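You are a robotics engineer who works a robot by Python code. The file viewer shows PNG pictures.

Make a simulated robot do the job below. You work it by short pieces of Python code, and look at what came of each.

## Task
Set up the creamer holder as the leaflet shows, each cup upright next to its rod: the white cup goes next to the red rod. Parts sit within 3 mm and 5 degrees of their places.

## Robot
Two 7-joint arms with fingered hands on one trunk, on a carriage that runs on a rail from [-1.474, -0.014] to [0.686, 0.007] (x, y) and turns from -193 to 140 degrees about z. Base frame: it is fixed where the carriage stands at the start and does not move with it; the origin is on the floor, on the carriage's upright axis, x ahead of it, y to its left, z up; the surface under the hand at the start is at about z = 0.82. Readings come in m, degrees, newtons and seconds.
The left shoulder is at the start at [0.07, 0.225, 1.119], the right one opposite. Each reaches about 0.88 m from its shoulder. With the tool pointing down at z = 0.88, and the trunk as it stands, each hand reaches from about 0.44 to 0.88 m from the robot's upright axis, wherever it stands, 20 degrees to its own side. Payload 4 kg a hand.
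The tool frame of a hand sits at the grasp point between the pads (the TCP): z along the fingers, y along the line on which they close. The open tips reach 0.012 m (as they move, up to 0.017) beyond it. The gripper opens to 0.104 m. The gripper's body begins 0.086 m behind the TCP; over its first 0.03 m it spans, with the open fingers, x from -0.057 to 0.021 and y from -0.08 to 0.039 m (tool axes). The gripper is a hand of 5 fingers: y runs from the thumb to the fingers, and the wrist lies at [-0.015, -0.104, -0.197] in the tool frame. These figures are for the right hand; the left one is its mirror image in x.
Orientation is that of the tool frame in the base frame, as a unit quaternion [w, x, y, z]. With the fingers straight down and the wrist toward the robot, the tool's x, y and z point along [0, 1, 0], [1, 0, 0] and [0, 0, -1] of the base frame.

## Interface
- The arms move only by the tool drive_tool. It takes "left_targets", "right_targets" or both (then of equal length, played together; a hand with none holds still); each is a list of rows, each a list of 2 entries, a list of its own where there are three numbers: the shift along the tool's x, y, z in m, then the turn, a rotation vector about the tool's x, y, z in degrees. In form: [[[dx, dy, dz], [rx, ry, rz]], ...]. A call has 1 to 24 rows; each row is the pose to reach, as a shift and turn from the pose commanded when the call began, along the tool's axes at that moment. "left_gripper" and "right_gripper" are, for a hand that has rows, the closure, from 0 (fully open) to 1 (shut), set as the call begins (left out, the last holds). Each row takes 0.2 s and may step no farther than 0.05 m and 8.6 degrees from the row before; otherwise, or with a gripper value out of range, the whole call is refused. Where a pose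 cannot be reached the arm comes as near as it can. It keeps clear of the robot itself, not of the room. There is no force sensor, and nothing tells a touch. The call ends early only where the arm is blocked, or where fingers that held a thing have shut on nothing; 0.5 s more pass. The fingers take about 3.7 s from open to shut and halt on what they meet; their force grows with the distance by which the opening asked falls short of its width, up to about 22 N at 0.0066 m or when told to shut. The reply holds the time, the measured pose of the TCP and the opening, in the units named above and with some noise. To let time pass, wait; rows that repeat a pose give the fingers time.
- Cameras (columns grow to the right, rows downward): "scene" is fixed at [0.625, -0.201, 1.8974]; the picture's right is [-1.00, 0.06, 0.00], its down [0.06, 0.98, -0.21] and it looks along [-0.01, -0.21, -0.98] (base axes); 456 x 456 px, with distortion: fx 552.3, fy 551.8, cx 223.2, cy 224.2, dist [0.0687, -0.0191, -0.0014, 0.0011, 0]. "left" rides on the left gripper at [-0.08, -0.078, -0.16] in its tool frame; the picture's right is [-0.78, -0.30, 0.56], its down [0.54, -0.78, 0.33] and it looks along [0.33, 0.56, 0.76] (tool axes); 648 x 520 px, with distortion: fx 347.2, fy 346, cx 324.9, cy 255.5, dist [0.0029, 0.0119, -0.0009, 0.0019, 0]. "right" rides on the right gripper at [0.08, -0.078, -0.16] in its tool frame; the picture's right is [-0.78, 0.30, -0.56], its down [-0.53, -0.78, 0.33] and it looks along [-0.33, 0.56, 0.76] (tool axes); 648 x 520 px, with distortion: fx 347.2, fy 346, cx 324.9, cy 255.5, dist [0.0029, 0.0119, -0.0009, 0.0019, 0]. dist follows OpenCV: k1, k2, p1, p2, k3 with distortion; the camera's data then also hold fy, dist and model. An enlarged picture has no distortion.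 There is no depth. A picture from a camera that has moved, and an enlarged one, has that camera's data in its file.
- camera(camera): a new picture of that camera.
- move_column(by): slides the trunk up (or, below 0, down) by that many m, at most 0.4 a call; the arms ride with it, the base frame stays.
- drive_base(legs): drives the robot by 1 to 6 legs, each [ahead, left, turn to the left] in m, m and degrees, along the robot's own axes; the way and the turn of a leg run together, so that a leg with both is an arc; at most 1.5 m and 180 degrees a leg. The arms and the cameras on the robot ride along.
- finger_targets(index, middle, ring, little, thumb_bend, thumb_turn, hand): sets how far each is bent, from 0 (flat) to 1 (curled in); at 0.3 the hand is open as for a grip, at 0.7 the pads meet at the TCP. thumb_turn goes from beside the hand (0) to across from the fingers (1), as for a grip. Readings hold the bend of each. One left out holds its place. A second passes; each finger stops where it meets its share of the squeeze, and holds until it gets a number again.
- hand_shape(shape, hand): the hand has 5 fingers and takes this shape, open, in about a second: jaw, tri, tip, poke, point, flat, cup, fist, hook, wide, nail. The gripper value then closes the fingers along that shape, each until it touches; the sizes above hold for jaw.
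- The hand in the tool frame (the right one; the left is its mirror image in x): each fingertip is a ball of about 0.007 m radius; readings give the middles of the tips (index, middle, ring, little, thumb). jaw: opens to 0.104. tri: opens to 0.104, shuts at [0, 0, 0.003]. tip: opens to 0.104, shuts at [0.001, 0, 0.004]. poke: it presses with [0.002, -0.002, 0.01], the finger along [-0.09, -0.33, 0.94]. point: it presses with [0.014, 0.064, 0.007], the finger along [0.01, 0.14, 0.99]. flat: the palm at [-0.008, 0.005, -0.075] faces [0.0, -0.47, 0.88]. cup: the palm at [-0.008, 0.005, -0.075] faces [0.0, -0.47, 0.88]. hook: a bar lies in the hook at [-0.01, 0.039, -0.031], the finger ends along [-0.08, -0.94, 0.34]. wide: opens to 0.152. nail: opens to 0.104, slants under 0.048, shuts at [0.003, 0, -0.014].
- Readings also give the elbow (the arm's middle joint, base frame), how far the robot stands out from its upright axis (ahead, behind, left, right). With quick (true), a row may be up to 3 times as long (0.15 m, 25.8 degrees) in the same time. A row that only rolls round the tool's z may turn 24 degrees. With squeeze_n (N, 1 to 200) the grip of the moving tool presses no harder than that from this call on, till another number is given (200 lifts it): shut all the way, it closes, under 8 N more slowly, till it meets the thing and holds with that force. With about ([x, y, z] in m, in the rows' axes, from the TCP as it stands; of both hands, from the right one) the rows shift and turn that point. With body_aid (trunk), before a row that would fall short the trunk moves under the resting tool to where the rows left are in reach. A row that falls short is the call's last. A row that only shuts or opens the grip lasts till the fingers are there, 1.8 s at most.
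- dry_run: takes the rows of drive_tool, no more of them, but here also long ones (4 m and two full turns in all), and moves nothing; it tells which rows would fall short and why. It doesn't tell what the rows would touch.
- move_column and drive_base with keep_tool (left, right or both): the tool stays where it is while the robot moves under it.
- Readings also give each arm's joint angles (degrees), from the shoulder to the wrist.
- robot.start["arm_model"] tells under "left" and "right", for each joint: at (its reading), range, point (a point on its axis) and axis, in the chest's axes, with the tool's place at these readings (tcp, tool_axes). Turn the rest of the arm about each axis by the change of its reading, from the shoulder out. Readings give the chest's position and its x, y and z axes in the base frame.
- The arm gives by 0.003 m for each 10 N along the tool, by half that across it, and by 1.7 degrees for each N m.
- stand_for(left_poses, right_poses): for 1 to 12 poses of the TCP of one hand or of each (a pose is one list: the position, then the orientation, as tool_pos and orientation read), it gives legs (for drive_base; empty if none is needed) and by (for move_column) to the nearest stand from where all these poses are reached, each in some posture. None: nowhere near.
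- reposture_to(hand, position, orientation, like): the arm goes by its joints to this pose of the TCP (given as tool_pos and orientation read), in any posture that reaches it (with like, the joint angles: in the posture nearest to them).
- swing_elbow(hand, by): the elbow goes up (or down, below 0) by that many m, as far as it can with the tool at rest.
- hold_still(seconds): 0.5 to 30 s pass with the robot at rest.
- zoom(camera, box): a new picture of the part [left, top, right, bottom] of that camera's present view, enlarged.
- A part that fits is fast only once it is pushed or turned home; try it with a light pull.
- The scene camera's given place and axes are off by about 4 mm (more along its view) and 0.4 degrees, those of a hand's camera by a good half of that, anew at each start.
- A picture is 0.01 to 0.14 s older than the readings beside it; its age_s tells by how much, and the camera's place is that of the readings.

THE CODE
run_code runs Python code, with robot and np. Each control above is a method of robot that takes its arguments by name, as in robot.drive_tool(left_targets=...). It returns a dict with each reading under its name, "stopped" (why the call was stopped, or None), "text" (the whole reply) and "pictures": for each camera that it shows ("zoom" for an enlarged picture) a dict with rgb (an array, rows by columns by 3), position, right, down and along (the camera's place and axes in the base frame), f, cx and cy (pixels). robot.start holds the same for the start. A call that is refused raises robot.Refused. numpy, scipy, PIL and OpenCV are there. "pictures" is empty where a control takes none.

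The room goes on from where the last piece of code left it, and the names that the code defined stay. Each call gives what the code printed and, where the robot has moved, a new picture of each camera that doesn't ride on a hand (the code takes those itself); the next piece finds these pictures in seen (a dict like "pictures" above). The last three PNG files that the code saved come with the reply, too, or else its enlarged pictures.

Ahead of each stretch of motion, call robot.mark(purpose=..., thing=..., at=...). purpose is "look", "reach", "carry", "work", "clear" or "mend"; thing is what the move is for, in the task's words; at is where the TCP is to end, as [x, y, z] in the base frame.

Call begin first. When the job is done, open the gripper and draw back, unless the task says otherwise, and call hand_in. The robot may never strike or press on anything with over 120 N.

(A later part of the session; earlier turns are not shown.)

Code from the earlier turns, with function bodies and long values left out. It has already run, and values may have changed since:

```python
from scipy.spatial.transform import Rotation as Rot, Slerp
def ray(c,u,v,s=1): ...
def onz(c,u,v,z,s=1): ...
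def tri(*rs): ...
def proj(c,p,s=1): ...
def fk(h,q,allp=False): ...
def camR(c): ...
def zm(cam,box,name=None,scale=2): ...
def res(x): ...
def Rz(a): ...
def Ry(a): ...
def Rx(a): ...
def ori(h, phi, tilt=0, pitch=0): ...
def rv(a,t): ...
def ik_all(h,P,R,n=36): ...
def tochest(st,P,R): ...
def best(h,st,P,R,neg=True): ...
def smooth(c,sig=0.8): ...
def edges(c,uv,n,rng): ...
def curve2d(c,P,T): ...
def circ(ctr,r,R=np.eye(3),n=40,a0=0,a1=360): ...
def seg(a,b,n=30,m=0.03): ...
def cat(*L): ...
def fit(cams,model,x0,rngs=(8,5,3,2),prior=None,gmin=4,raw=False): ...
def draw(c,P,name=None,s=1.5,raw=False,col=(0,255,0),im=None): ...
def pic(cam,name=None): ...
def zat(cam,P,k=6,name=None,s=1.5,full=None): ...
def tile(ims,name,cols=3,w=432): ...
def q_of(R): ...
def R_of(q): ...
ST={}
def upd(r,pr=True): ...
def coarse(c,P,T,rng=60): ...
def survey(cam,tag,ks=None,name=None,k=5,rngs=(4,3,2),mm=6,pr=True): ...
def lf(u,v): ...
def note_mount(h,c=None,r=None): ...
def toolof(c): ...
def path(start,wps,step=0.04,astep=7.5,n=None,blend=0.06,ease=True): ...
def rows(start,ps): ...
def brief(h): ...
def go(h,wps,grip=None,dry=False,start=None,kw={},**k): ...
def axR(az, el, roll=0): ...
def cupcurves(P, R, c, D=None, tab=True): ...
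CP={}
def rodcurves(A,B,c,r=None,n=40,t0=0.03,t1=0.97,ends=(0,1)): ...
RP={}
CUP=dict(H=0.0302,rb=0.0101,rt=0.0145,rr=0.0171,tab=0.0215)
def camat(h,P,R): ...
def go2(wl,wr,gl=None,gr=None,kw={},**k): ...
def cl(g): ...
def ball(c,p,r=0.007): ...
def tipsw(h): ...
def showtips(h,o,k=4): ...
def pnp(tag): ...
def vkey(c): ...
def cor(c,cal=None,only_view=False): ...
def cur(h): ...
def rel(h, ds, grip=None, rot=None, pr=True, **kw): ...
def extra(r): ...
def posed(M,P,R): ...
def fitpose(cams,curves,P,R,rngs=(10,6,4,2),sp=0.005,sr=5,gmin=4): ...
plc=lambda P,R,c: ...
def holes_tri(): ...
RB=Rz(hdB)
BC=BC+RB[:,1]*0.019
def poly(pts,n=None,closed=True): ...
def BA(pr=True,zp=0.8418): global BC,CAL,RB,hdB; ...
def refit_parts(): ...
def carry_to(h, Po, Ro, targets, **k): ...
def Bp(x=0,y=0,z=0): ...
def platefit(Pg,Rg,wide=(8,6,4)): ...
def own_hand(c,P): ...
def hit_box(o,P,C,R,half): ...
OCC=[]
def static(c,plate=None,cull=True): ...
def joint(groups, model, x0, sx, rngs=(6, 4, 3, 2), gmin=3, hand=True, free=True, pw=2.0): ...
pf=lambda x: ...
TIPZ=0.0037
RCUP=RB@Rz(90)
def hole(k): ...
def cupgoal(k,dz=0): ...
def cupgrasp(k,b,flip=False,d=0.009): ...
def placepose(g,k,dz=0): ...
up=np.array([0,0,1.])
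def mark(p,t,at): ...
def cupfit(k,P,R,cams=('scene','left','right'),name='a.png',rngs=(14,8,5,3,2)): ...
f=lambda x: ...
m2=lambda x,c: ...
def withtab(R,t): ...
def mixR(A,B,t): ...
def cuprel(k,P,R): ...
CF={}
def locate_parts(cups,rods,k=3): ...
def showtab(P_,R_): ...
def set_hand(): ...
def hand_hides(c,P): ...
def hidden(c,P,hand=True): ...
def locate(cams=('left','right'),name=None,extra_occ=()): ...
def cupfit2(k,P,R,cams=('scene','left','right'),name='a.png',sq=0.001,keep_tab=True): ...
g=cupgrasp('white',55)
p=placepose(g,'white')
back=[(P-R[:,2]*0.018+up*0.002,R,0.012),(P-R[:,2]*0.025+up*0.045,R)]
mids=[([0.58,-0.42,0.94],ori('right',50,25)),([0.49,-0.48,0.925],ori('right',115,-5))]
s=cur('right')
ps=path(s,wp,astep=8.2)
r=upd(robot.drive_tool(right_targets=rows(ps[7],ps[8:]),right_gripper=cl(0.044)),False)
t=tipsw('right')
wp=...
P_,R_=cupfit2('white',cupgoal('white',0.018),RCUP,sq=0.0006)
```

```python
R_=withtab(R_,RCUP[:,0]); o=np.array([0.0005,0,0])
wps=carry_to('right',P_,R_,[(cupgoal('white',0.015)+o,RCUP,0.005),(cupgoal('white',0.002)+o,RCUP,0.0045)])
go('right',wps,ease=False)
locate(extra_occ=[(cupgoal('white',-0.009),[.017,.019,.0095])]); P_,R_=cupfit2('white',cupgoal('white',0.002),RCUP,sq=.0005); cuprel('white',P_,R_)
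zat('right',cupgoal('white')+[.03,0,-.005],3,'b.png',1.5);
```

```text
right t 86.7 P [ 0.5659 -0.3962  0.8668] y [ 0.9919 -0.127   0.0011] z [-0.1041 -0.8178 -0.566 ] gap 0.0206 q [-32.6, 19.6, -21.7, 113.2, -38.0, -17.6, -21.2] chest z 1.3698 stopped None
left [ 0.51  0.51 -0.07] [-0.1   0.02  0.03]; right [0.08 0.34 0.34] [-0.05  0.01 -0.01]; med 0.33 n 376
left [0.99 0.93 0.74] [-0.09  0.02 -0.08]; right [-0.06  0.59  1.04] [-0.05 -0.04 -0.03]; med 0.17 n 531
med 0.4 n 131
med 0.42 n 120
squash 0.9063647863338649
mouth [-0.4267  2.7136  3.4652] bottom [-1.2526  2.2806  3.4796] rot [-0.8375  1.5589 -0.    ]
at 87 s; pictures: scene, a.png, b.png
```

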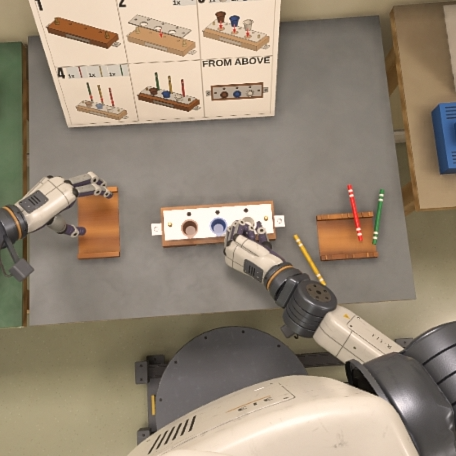

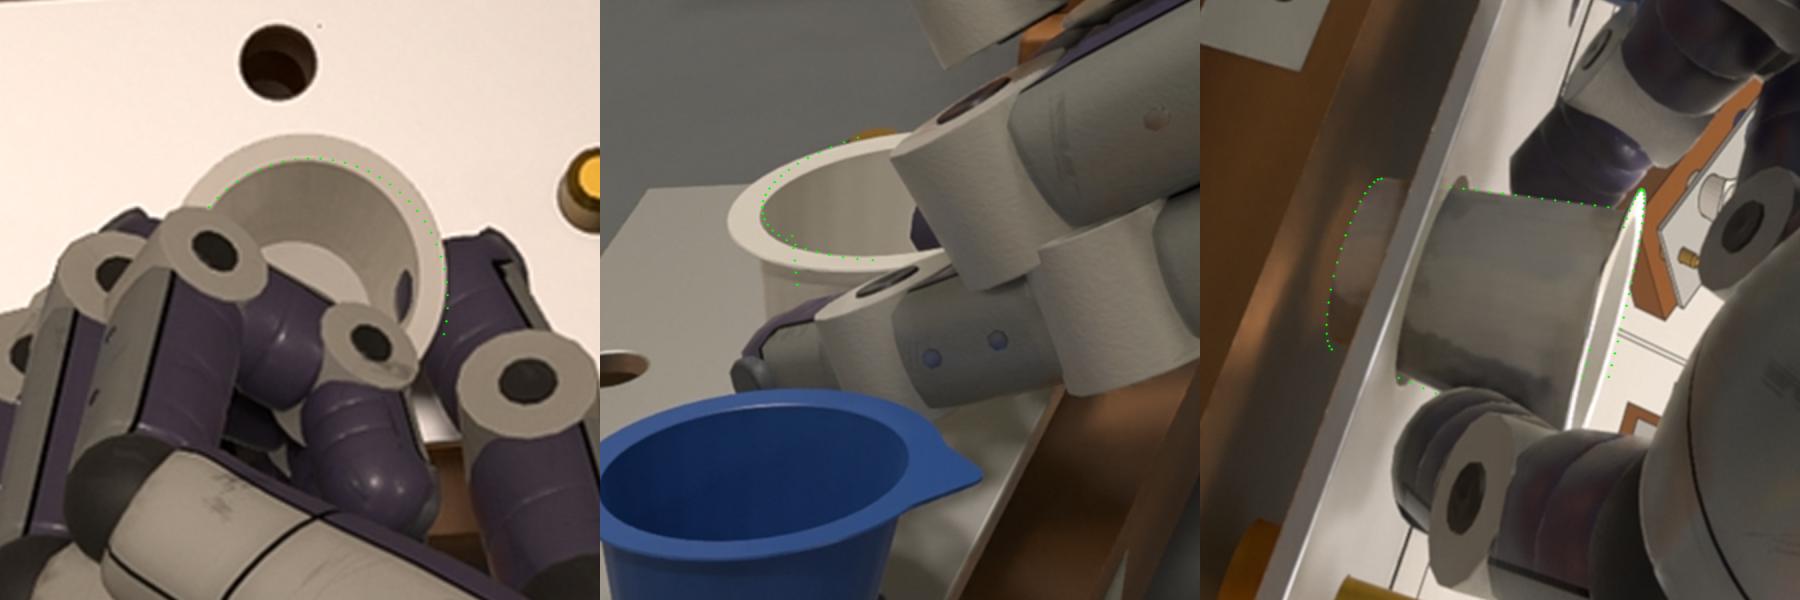

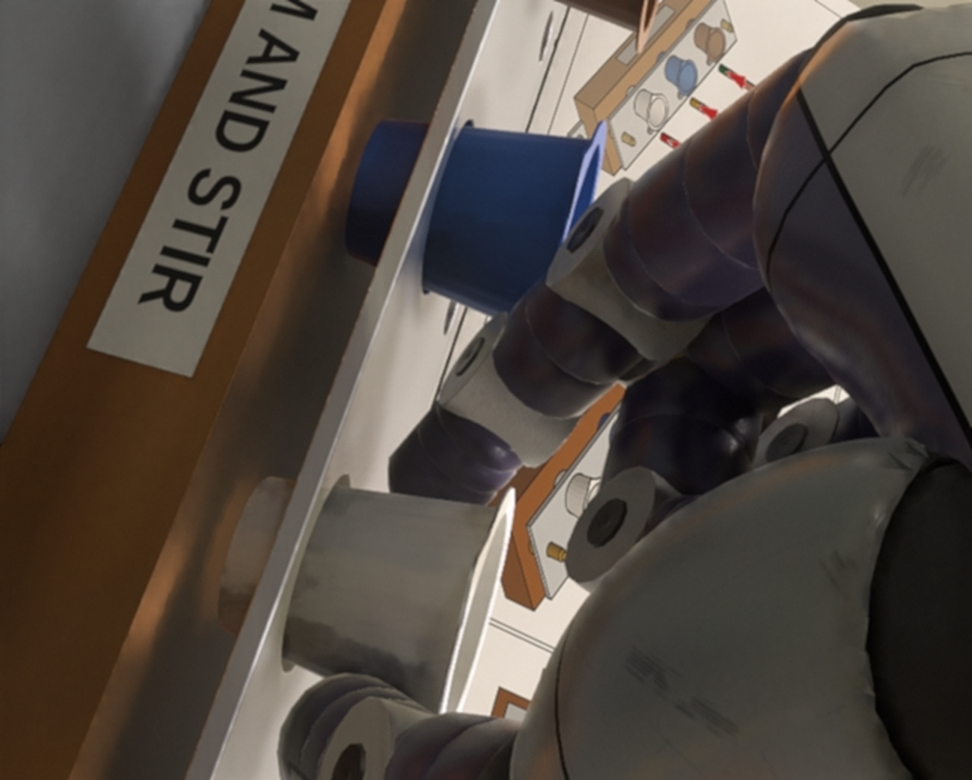

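```python
rel('right',[[0,0,-0.0024]],pr=False)
P,R=cur('right'); mark('clear','white cup',P-R[:,2]*0.025+up*0.05)
rel('right',[[0,0,0]]*2,grip=cl(0.030))
P,R=cur('right')
go('right',[(P-R[:,2]*0.018+up*0.001,R,0.012),(P-R[:,2]*0.028+up*0.055,R)])
OCC.append((cupgoal('white',-0.009),[.017,.019,.0095]))
locate(('left',)); ims=[]
for k in ['blue','brown','white']:
    CF[k]=cupfit(k,cupgoal(k,0.0),RCUP,cams=('scene','left'),name='c.png',rngs=(5,3,2)); cuprel(k,*CF[k])
def rodgrasp(k,end,s=0.014):
    A,B=RP[k] if end==0 else RP[k][::-1]; u=(A-B)/np.linalg.norm(A-B)   # u = tool x, toward the gripped end
    return A-u*s,ori('right',np.degrees(np.arctan2(u[1],u[0]))-90)
def rhole(k): return Bp({'grn':.055,'yel':0,'red':-.055}[k],-.019,0)
pc,Rg=rodgrasp('grn',0); print(pc,Rg[:,1])
Pg=pc+[0,0,-0.0095]
mids=[([0.46,-0.41,0.95],ori('right',50,25)),([0.35,-0.44,0.93],ori('right',115,5))]
for psi in (30,40):
    Rp=ori('right',psi-90,-90); Pp=rhole('grn')+up*0.082
    go('right',mids+[(Pg+up*.05,Rg),(Pg,Rg),(Pg+up*.08,Rg),([0.40,-0.45,0.96],ori('right',90,-15)),([0.52,-0.45,1.0],ori('right',15,-50)),(Pp+up*.07,Rp),(Pp,Rp)],dry=True)
```

```text
right t 88.4 P [ 0.5657 -0.3971  0.8639] y [ 0.9917 -0.1283  0.0019] z [-0.1046 -0.8172 -0.5667] gap 0.028 q [-32.6, 19.4, -21.6, 112.8, -38.1, -17.3, -21.1] chest z 1.3698 stopped None
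tips [[-0.0002, 0.0216, 0.0044], [-0.0098, -0.0042, -0.0464], [-0.0001, -0.0226, 0.0037]]
right t 89.8 P [ 0.5684 -0.3741  0.9344] y [ 0.9919 -0.1271  0.0003] z [-0.1046 -0.8176 -0.5662] gap 0.0281 q [-36.5, 24.1, -24.8, 127.7, -34.7, -28.4, -24.7] chest z 1.3697 stopped None
left [ 0.6   0.54 -0.14] [-0.11  0.01  0.02]; med 0.39 n 281
left [1.17 0.84 0.65] [-0.11 -0.01 -0.07]; med 0.16 n 423
blue mouth [ 0.6199 -0.399   0.8726] axis [-0.0503 -0.0314  0.9982] tab [0.0554 0.9979 0.0342] 0.52 0.77
mouth [ 0.7004 -0.3333  0.5073] bottom [2.2285 0.5987 0.5604] rot [ 1.8937 -2.822  -3.8064]
brown mouth [ 0.6736 -0.3985  0.8716] axis [-0.0214  0.0254  0.9994] tab [-0.0114  0.9996 -0.0256] 0.4 0.73
mouth [-0.5411 -0.3031 -0.4175] bottom [ 0.0982 -1.0765 -0.4008] rot [-1.4563 -1.2269  0.0878]
white mouth [ 0.565  -0.4     0.8721] axis [ 0.0291 -0.0421  0.9987] tab [0.0424 0.9983 0.0408] 0.71 0.43
mouth [ 0.8036 -0.8355  0.076 ] bottom [-0.0614  0.4438  0.1155] rot [ 2.3677  1.7286 -2.9739]
[ 0.2936 -0.4493  0.8241] [-0.9666  0.2562  0.    ]
63 right hand would fall short: row 10, 11 (row 10: joint 3, 7 at its end (1 is at the shoulder); short by 0.009 m and 3.0 degrees; another posture of the arm reaches the last pose; with body_aid the robot looks for a place from which the rows are in reach)
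right fingertips at the last pose, as now bent (base frame): [[0.689, -0.447, 0.924], [0.632, -0.45, 0.915], [0.623, -0.452, 0.899], [0.617, -0.454, 0.888], [0.666, -0.408, 0.924]]
62 right hand would fall short: row 10, 11 (row 10: joint 3, 7 at its end (1 is at the shoulder); short by 0.008 m and 3.0 degrees; another posture of the arm reaches the last pose; with body_aid the robot looks for a place from which the rows are in reach)
right fingertips at the last pose, as now bent (base frame): [[0.692, -0.444, 0.924], [0.636, -0.457, 0.915], [0.627, -0.46, 0.899], [0.622, -0.464, 0.888], [0.662, -0.41, 0.924]]
at 91 s; pictures: scene, c.png
```

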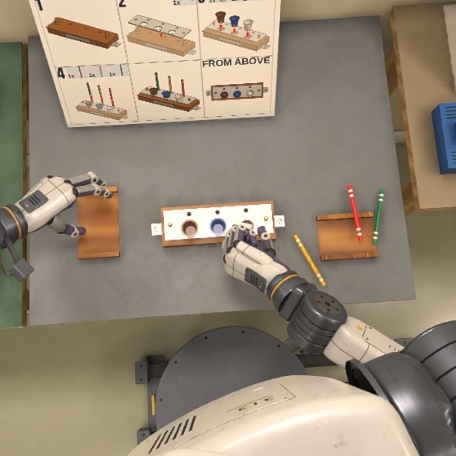

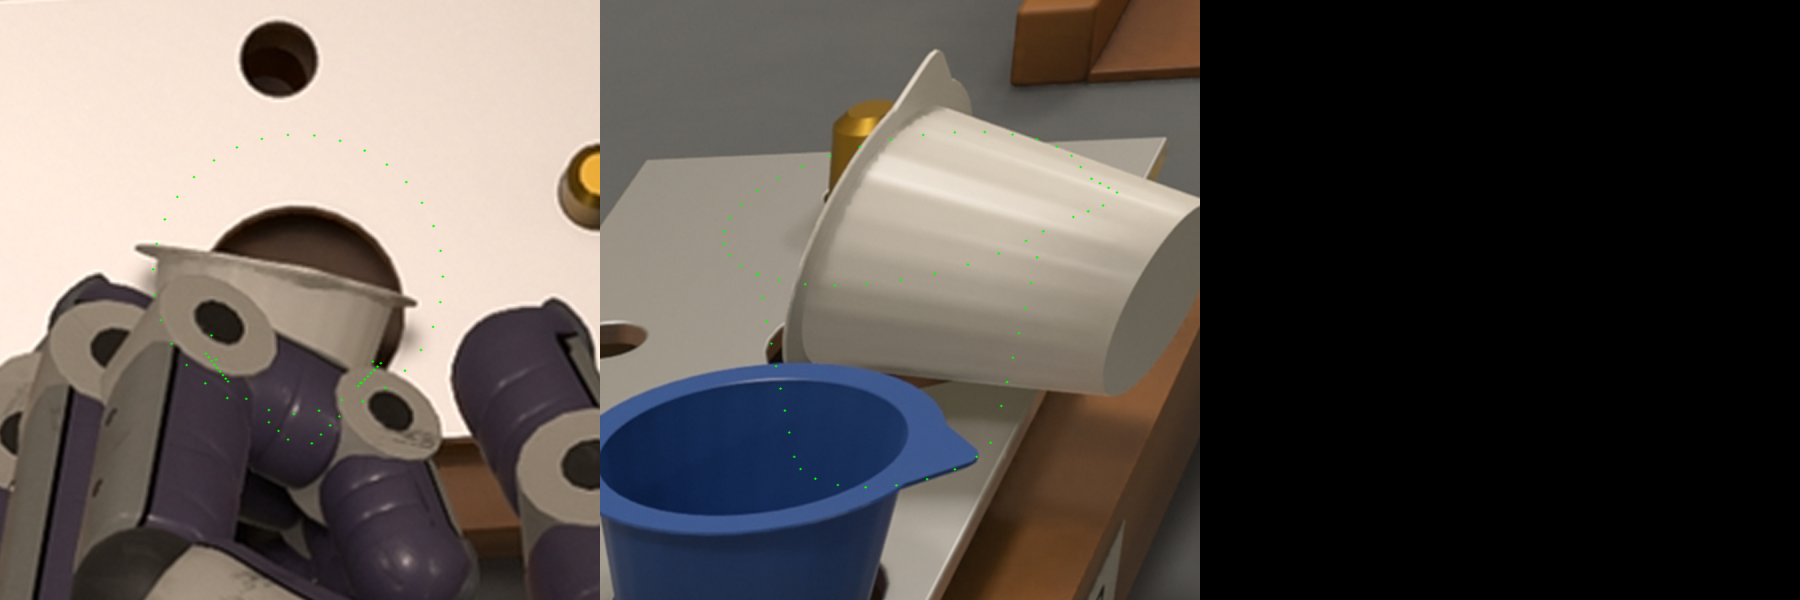

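```python
OCC.pop()
q=cupgoal('white')+[0,0.012,-0.005]
c1=zat('scene',q,6); c2=zat('left',q,6); c3=zat('right',q,3)
tile([c1['rgb'],c2['rgb'],c3['rgb']],'a.png',3,648); pic('right','b.png');
```

```text
at 91 s; pictures: a.png, b.png
```

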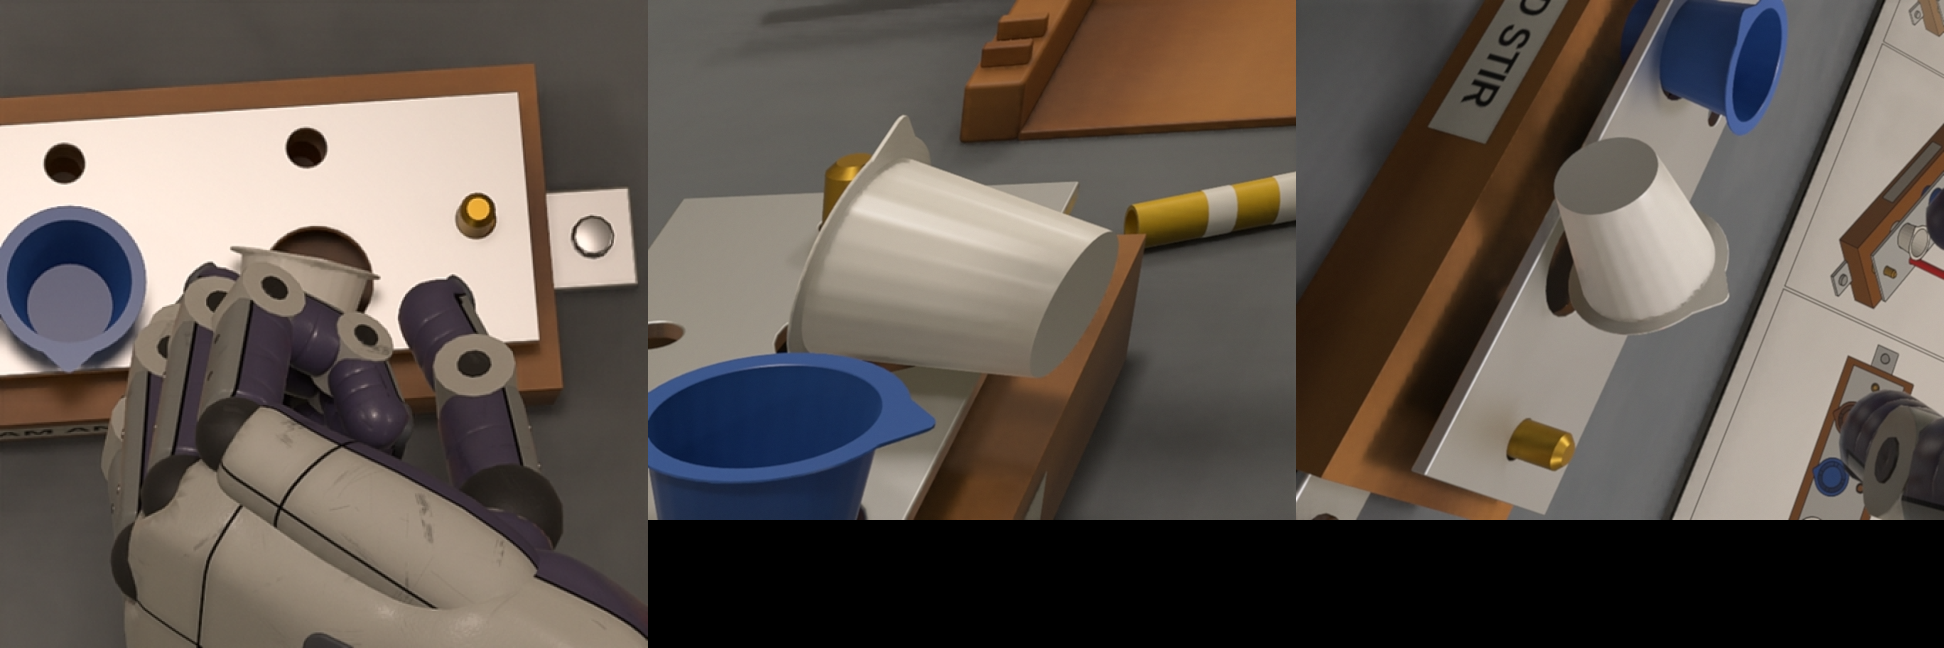

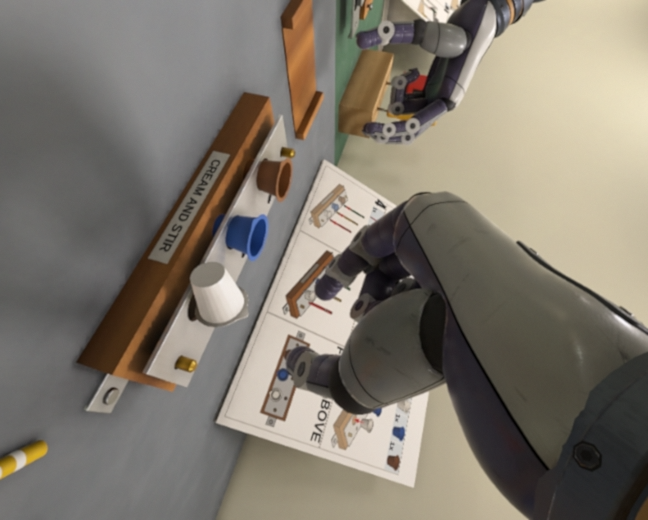

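```python
locate(extra_occ=[(q,[.02,.02,.018])])
c1=zat('scene',q,6); c2=zat('left',q,6); c3=zat('right',q,3)
tabp,e=tri(ray(cor(c2),905-648,117),ray(cor(c3),1728-1296,298)); botp,e2=tri(ray(cor(c2),1074-648,304),ray(cor(c3),1607-1296,176)); print(tabp,e,botp,e2)
m0=onz(cor(c1),305,262,tabp[2]-0.0205,648/456); u=(m0-botp)/np.linalg.norm(m0-botp); print(m0,u,np.linalg.norm(m0-botp))
R_=withtab(np.stack([u,u,u],1),tabp-m0)
P_,R_=cupfit2('white',m0,R_,sq=0,keep_tab=False); print(P_,R_); CP['white']=(P_,R_)
print((P_-BC)@RB,(P_-R_[:,2]*CUP['H']-BC)@RB)
g=cupgrasp('white',55); p=placepose(g,'white'); print(g,p)
for gap in (0.036,0.040):
    for nm,v in [('index',[0,gap/2+.007,.004]),('dip',[.001,gap/2+.016,-.008]),('thumb',[0,-gap/2-.008,.003])]:
        w=g[0]+g[1]@v; print(gap,nm,(w-BC)@RB*1000,'from blue axis',np.linalg.norm((w-cupgoal('blue'))[:2])*1000,'from pin',np.linalg.norm((w-Bp(-.092))[:2])*1000)
```

```text
left [ 0.48  0.52 -0.16] [-0.1   0.04  0.03]; right [0.14 0.51 0.37] [-0.09  0.02  0.03]; med 0.3 n 416
left [1.1  0.9  0.73] [-0.1   0.01 -0.08]; right [0.1  0.7  0.58] [-0.06 -0.03  0.07]; med 0.15 n 579
[ 0.5652 -0.3969  0.8888] [0.6, 0.6] [ 0.5749 -0.372   0.8648] [0.6, 0.6]
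[ 0.5673 -0.4008  0.8683] [-0.2556 -0.9597  0.1171] 0.030071043879764753
med 0.71 n 242
med 0.29 n 244
squash -0.052991343863131604
[ 0.5675 -0.4013  0.8679] [[-0.134  -0.9587 -0.2507]
 [ 0.1642  0.228  -0.9597]
 [ 0.9773 -0.1698  0.1269]]
[-0.0521  0.0099  0.026 ] [-0.0443  0.0388  0.0222]
(array([ 0.5694, -0.3939,  0.8702]), array([[ 0.2353,  0.9675,  0.0922],
       [ 0.9008, -0.2527,  0.353 ],
       [ 0.3649,  0.    , -0.9311]])) (array([ 0.5647, -0.396 ,  0.8648]), array([[ 0.0774,  0.9869, -0.1414],
       [ 0.4738, -0.1612, -0.8658],
       [-0.8772, -0.    , -0.4801]]))
0.036 index [-25.6356  12.0151  24.5935] from blue axis 25.215254620929286 from pin 67.44325044464296
0.036 dip [-17.8564   6.3257  36.1311] from blue axis 18.310779997765366 from pin 74.41292212892347
0.036 thumb [-74.9424  25.0525  25.5246] from blue axis 75.67046016219693 from pin 30.30825099898657
0.04 index [-23.7058  11.49    24.5935] from blue axis 23.2891605476036 from pin 69.25402421898777
0.04 dip [-15.9266   5.8006  36.1311] from blue axis 16.669151074374607 from pin 76.29423844400402
0.04 thumb [-76.8723  25.5776  25.5246] from blue axis 77.66236287768272 from pin 29.716363146123022
at 91 s; pictures: a.png
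```

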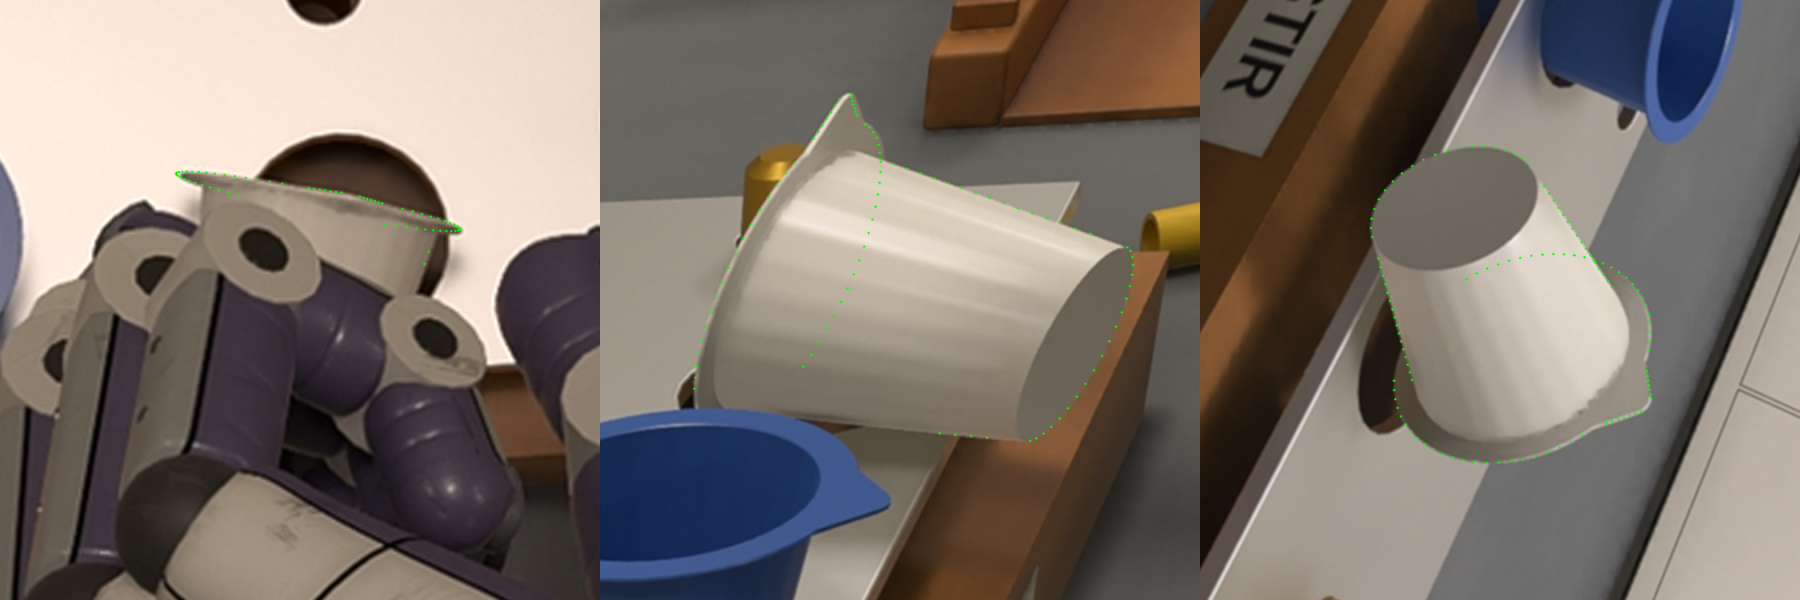

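```python
P_,R_=CP['white']; u=R_[:,2]; az=np.degrees(np.arctan2(u[1],u[0]))
Rh=ori('right',az+90,-24); Rh=Rot.from_rotvec(u*np.radians(9)).as_matrix()@Rh; print(Rh[:,1])
assert Rh[2,1]>0
g=(P_-u*0.009-Rh[:,2]*TIPZ-0.0003*Rh[:,1]+up*0.0003,Rh); p=placepose(g,'white'); print(p)
mark('mend','white cup',g[0])
go('right',[(g[0]+up*.045,g[1]),(g[0]+up*.014,g[1],0.015)],grip=cl(0.035),astep=8.2)
locate(extra_occ=[(q,[.02,.02,.018])]); brief('right')
t=tipsw('right'); print((t[[0,4]]-up*.014-P_)@R_*1000,(t[[0,4]]-up*.014-BC)@RB*1000)
showtips('right','left'); zat('scene',q+[.015,0,0],8,'c.png',2);
```

```text
[ 0.9606 -0.2304  0.1552]
(array([ 0.5639, -0.3957,  0.865 ]), array([[ 0.0025,  1.    , -0.0041],
       [ 0.5194, -0.0048, -0.8545],
       [-0.8545, -0.    , -0.5194]]))
right t 94.2 P [ 0.5682 -0.3942  0.8853] y [ 0.9602 -0.2318  0.1559] z [ 0.2337  0.3605 -0.903 ] gap 0.032 q [3.0, 48.2, -33.9, 100.0, 92.9, -50.0, -44.1] chest z 1.3675 stopped None
left [ 0.44  0.55 -0.11] [-0.09  0.04  0.04]; right [-0.66  0.48  0.26] [-0.1 -0.1 -0. ]; med 0.31 n 317
left [1.09 0.94 0.73] [-0.09  0.   -0.07]; right [-0.84  0.57  0.17] [-0.1  -0.12  0.  ]; med 0.19 n 466
right t 94.2 P [ 0.5675 -0.3931  0.8844] y [ 0.9607 -0.2312  0.1535] z [ 0.2315  0.3621 -0.903 ] gap 0.032 q [3.0, 48.2, -33.9, 100.0, 92.9, -50.0, -44.1] chest z 1.3675 stopped None
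[[ -0.5617 -22.3075  -9.6242]
 [  1.9902  28.0572  -9.1936]] [[-28.216   13.6748  28.0323]
 [-76.8338  25.6571  22.0293]]
[[ 0.5914 -0.3972  0.8839]
 [ 0.5426 -0.3857  0.8779]]
at 94 s; pictures: scene, a.png, b.png, c.png
```

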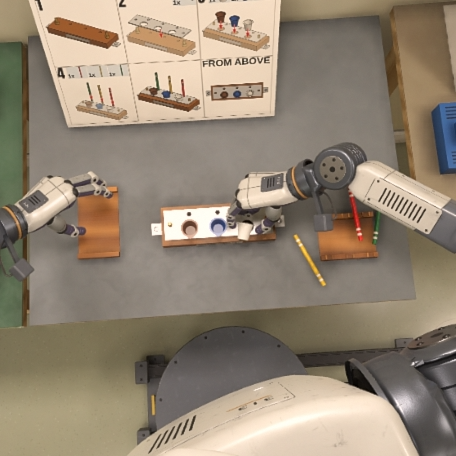

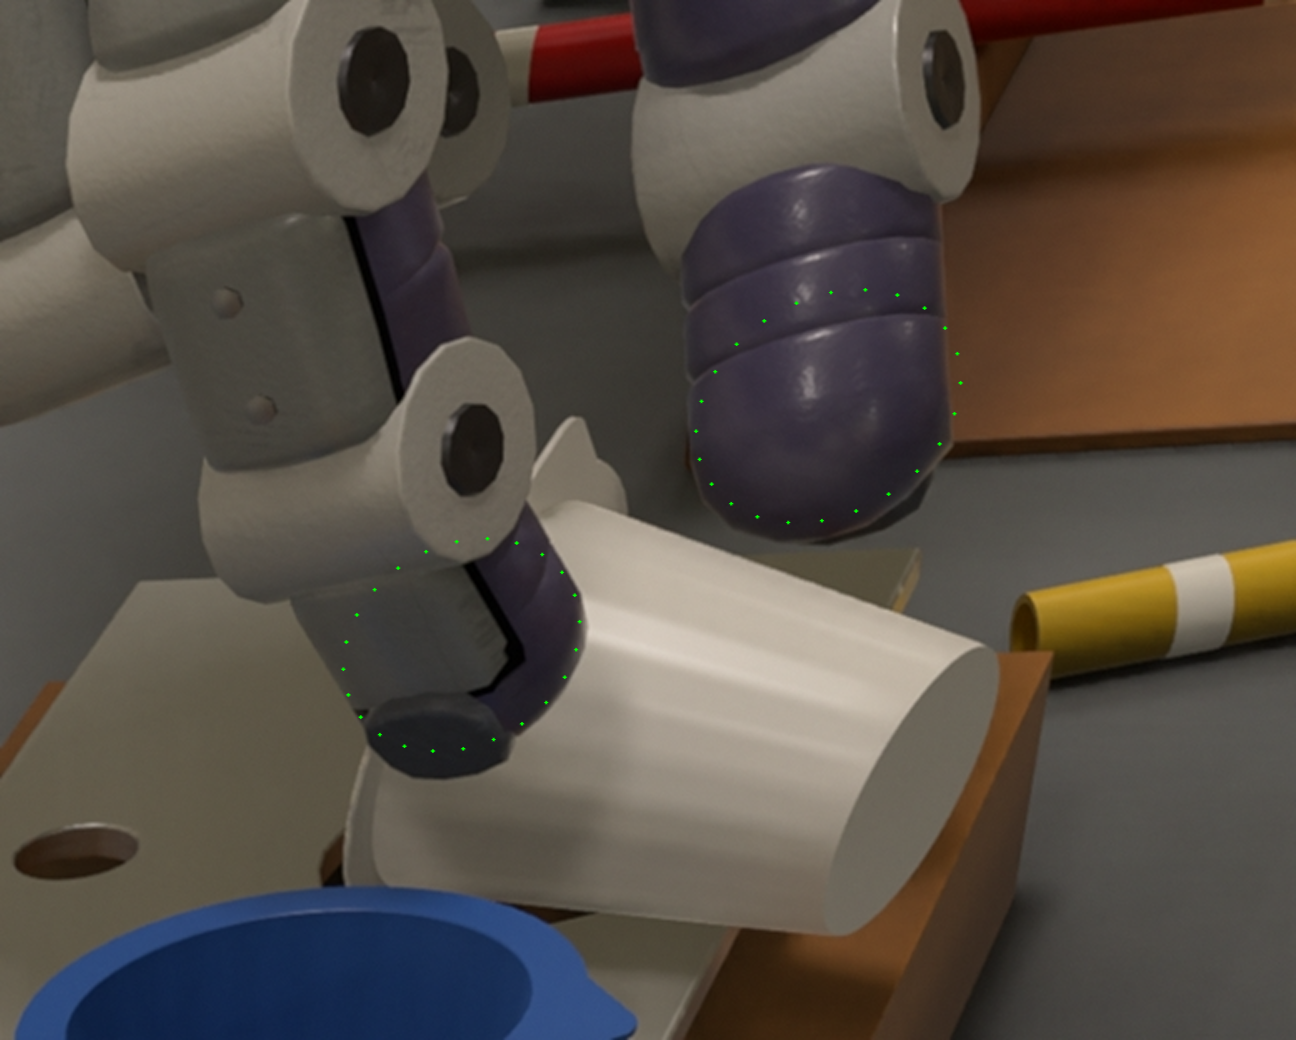

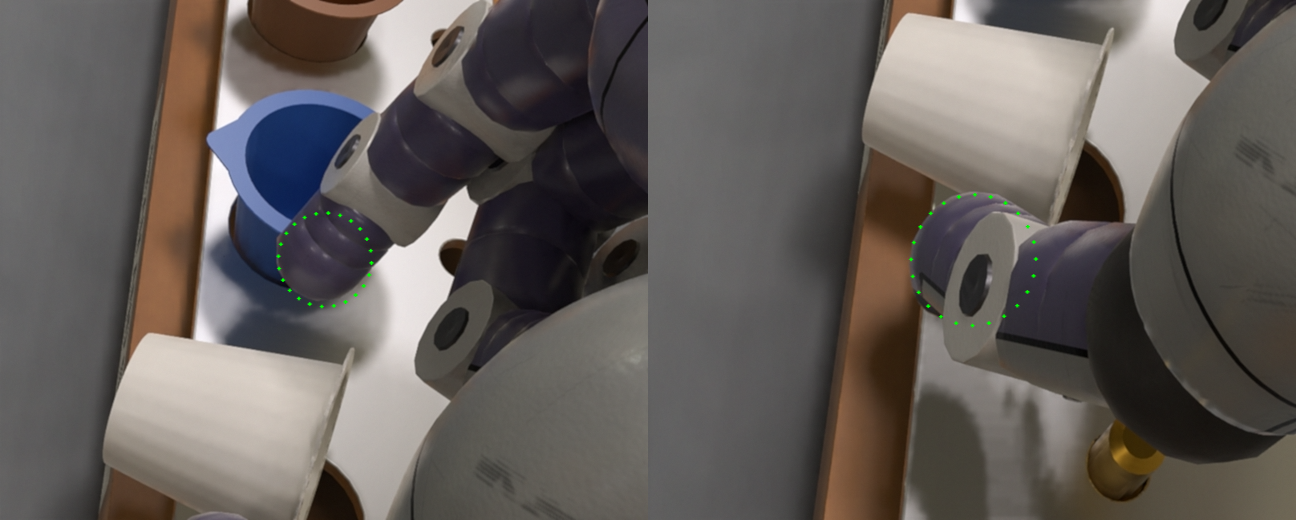

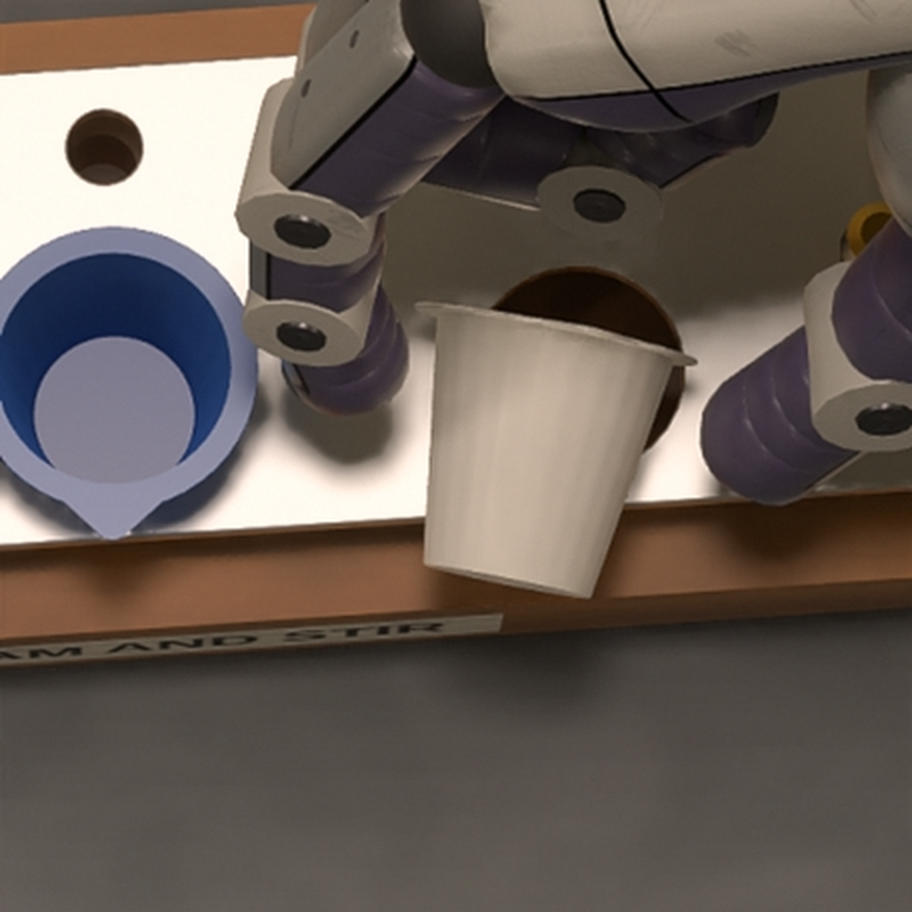

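```python
yh=g[1][:,1]
rel('right',[0.0008*yh-up*0.007,0.001*yh-up*0.012,0.001*yh-up*0.0138])
rel('right',[0.0015*yh],grip=1,squeeze_n=2)
tile([zat('scene',q+[.01,0,0],8)['rgb'],zat('left',q,6)['rgb'],zat('right',q,3)['rgb']],'b.png',3,600)
```

```text
right t 95.1 P [ 0.5699 -0.3942  0.8712] y [ 0.9602 -0.2326  0.155 ] z [ 0.233   0.3601 -0.9033] gap 0.032 q [3.4, 46.6, -34.4, 97.5, 92.7, -49.9, -45.9] chest z 1.3675 stopped None
tips [[-0.0002, 0.0238, 0.0045], [-0.0098, -0.0042, -0.0464], [0.0003, -0.0266, 0.0028]]
right t 95.8 P [ 0.5714 -0.3944  0.8709] y [ 0.9604 -0.2329  0.1532] z [ 0.2314  0.3592 -0.9041] gap 0.0157 q [3.5, 46.5, -34.5, 97.5, 92.6, -49.9, -45.7] chest z 1.3675 stopped None
tips [[-0.0002, 0.0183, 0.0043], [-0.0098, -0.0042, -0.0464], [0.0001, -0.0193, 0.0043]]
at 96 s; pictures: scene, b.png
```

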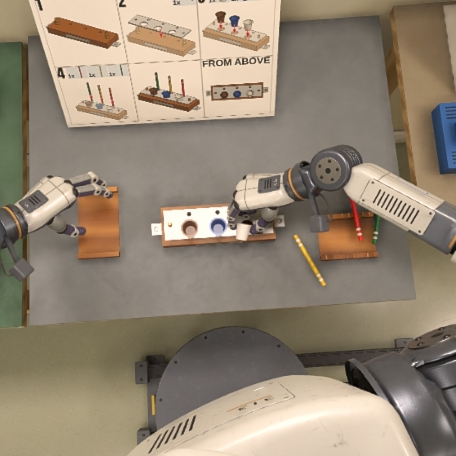

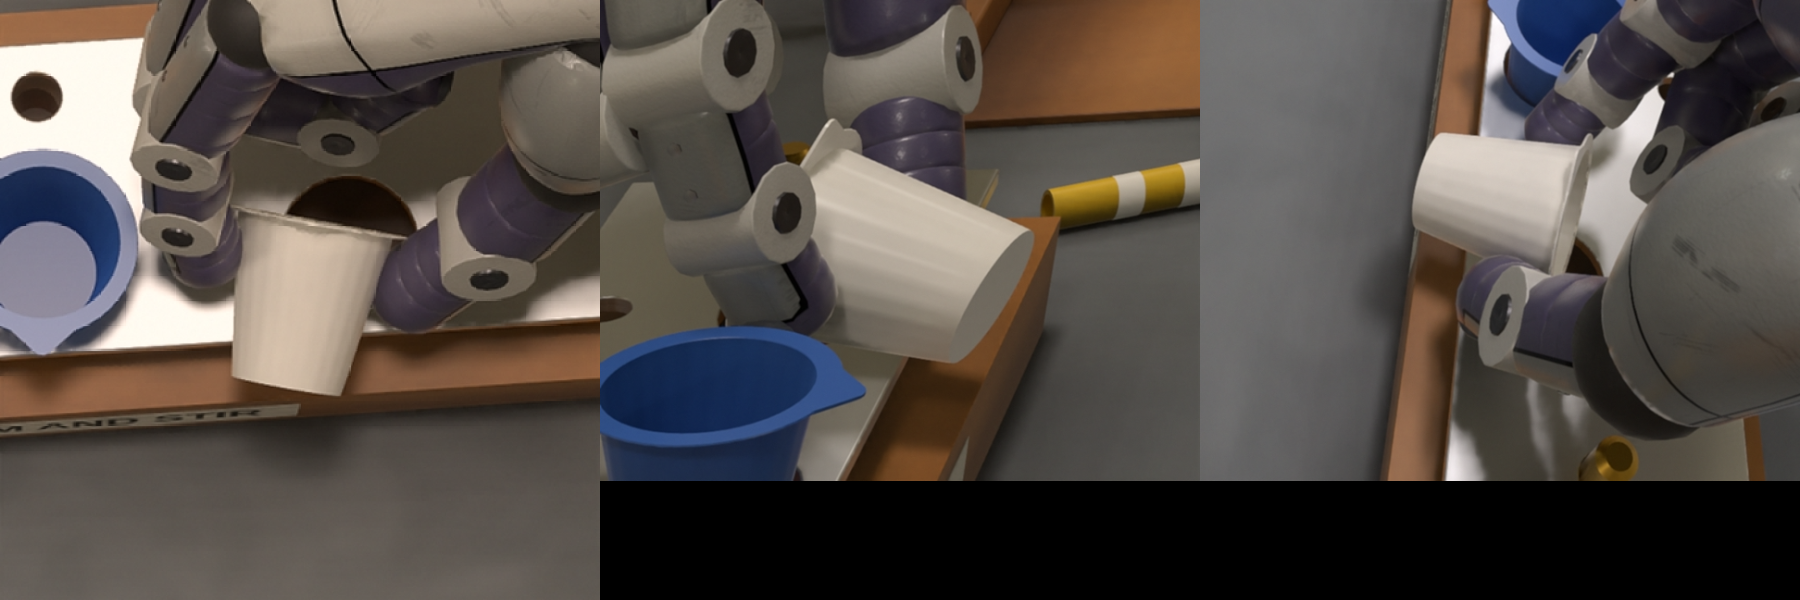

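```python
locate(extra_occ=[(q,[.02,.02,.018])])
P_,R_=cupfit2('white',CP['white'][0]+[0.001,0,0.001],CP['white'][1],sq=0.0006,keep_tab=True,name='c.png'); print(P_,R_)
mark('mend','white cup',p[0])
wps=carry_to('right',P_,R_,[(P_+[-0.002,0,0.022],R_,0.012),(cupgoal('white',0.03),RCUP),(cupgoal('white',0.018),RCUP,0.012)])
go('right',wps,astep=8.2)
locate(extra_occ=[(cupgoal('white',0.003),[.016,.016,.016])])
P_,R_=cupfit2('white',cupgoal('white',0.018),RCUP,sq=0.0006); cuprel('white',P_,R_); showtab(P_,R_); print(ST['right_fingertips'])
```

```text
left [ 0.51  0.5  -0.06] [-0.1   0.04  0.04]; right [ 0.18 -0.05  0.19] [ 0.01 -0.   -0.04]; med 0.29 n 313
left [1.25 0.8  0.7 ] [-0.11 -0.02 -0.06]; right [ 0.02 -0.15  0.37] [ 0.02 -0.02 -0.04]; med 0.21 n 459
med 0.24 n 214
med 0.29 n 203
squash 0.23708112167832066
[ 0.5708 -0.4006  0.8694] [[-0.1121 -0.9662 -0.232 ]
 [ 0.2507  0.1984 -0.9475]
 [ 0.9615 -0.1644  0.22  ]]
right t 99.0 P [ 0.5647 -0.3947  0.8854] y [ 0.9995 -0.0052  0.0295] z [ 0.0133 -0.8057 -0.5922] gap 0.0228 q [-32.8, 26.9, -21.1, 117.8, -15.1, -16.1, -37.8] chest z 1.3675 stopped None
left [ 0.57  0.54 -0.16] [-0.11  0.01 -0.  ]; right [0.06 0.69 0.16] [-0.04 -0.01 -0.01]; med 0.34 n 443
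left [1.05 0.88 0.7 ] [-0.1   0.02 -0.09]; right [0.1  0.87 0.32] [ 0.   -0.07 -0.02]; med 0.16 n 622
med 0.39 n 164
med 0.35 n 161
squash 0.28474102890625147
mouth [ 0.1087  1.5953 19.6893] bottom [ 0.3254  2.6607 19.7089] rot [ 2.0257 -0.3907 -0.    ]
[[-0.0003, 0.0184, 0.0038], [-0.0091, -0.0031, -0.0506], [-0.0247, -0.006, -0.0587], [-0.0375, -0.0076, -0.0647], [0.0002, -0.0188, 0.0025]]
at 99 s; pictures: scene, c.png, a.png, b.png
```

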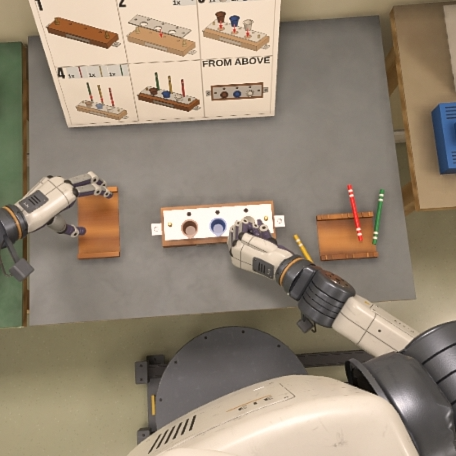

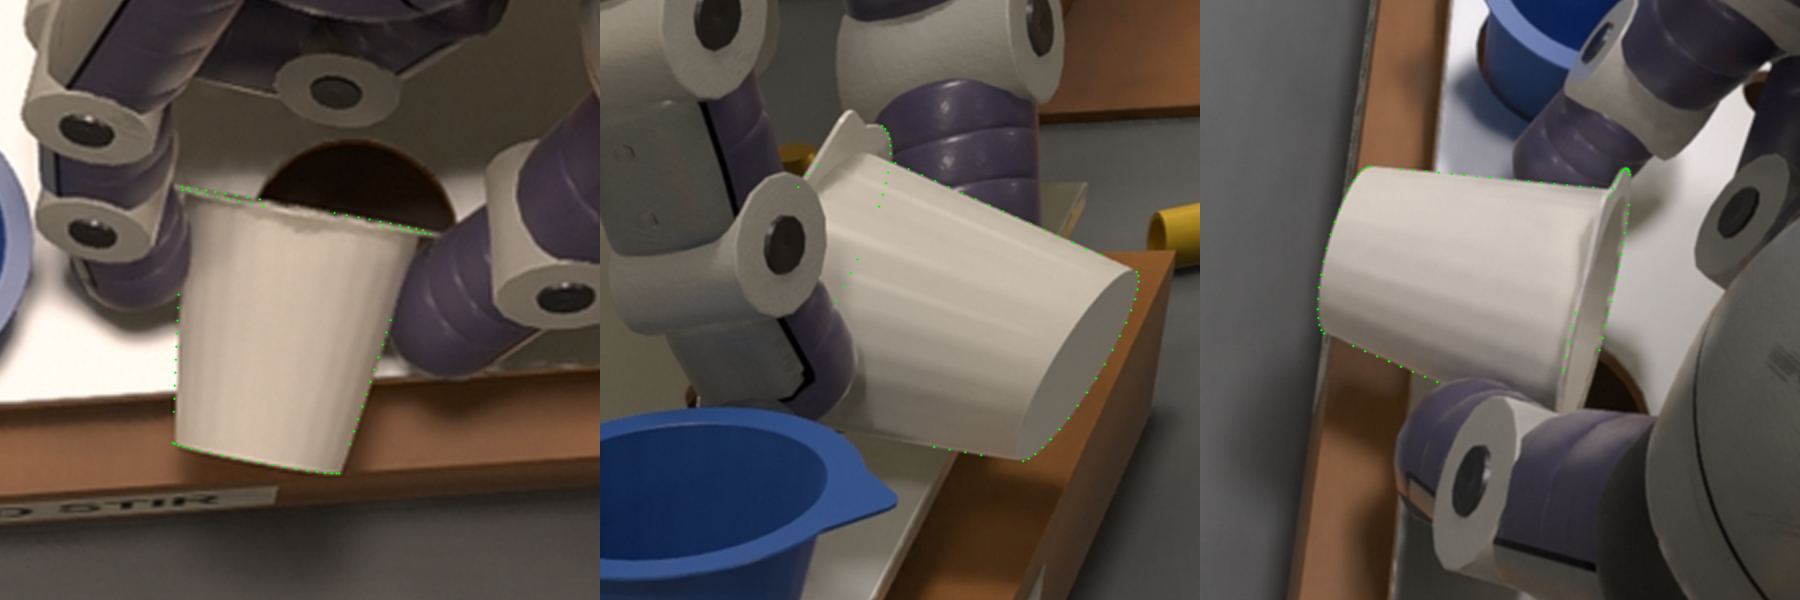

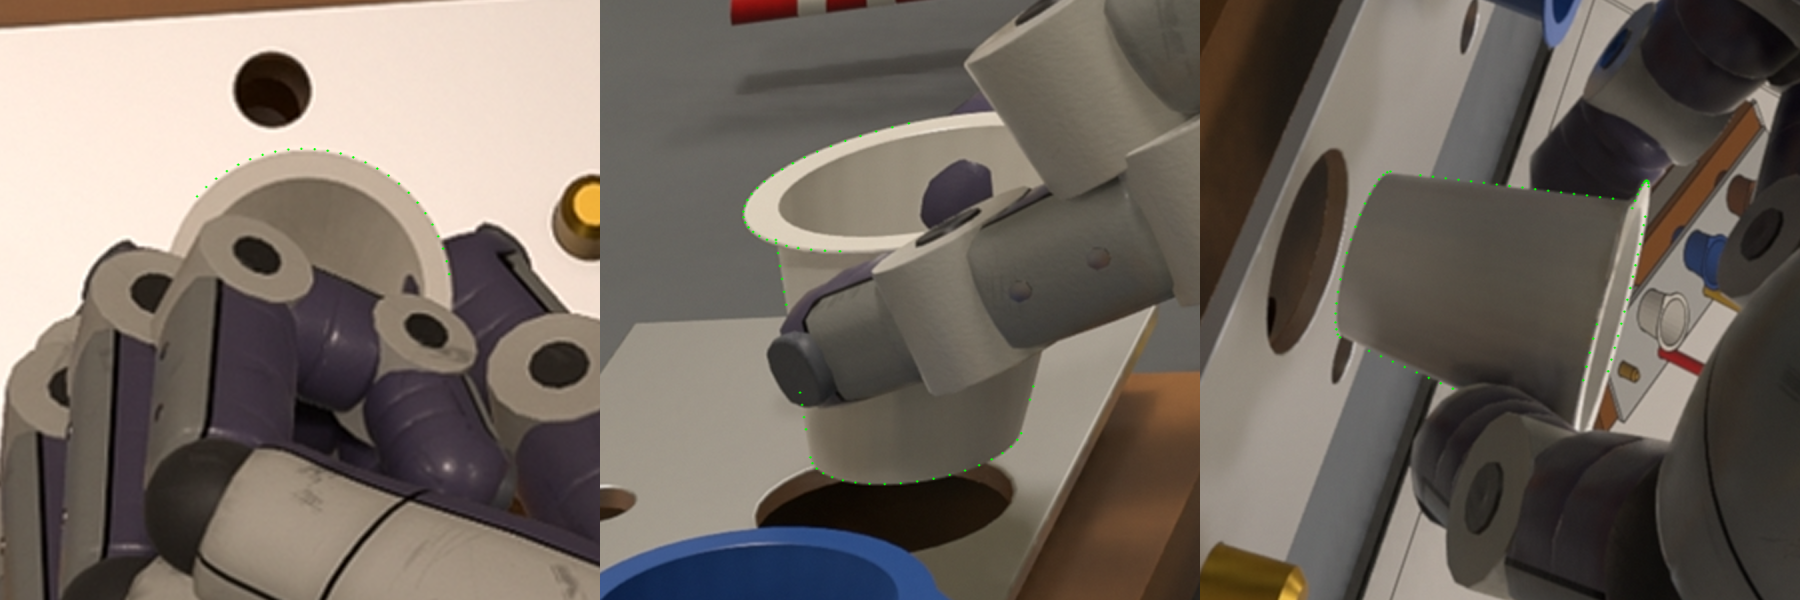

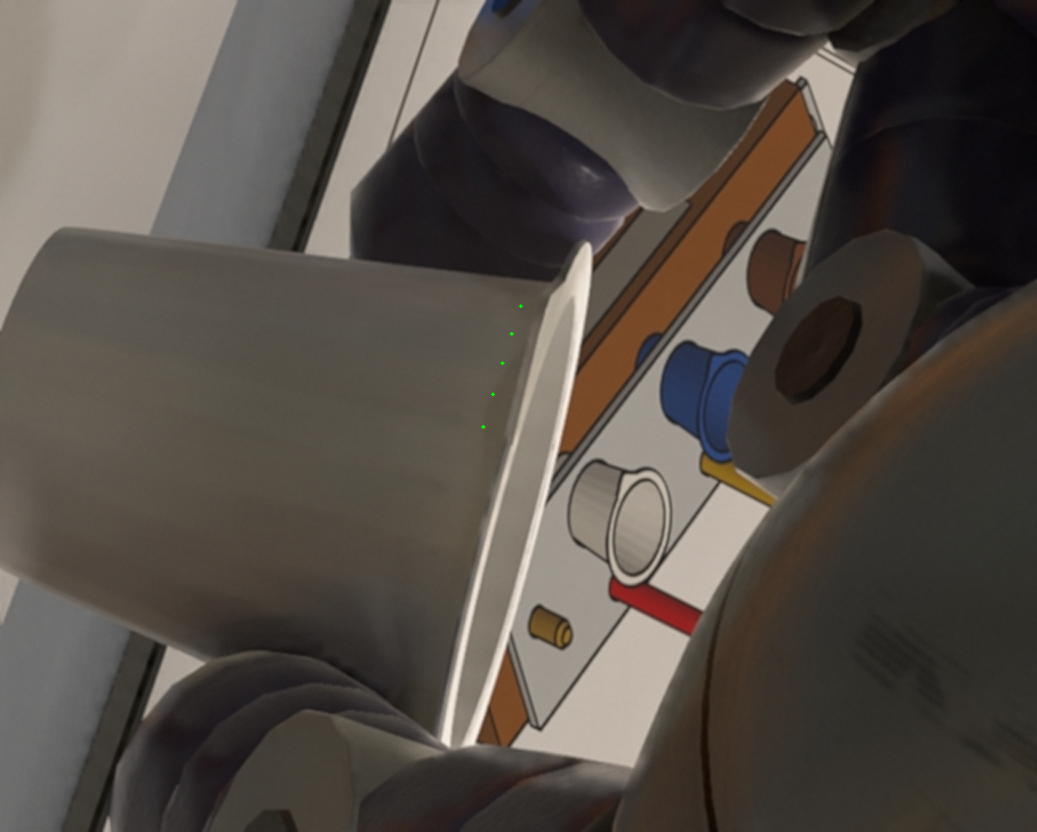

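```python
c=zat('right',P_+RCUP[:,0]*.018,9); im=c['rgb'].astype(float); im=np.clip((im-60)*2.2,0,255).astype(np.uint8); c=dict(c,rgb=im)
draw(c,np.array([P_+withtab(R_,Rz(a)@RCUP[:,0])[:,0]*r for a,r in ((-6.5-19,.0171),(-6.5,.0208),(-6.5+19,.0171))])-[0,0,0.0012],'b.png',s=1.8);
```

```text
at 99 s; pictures: b.png
```

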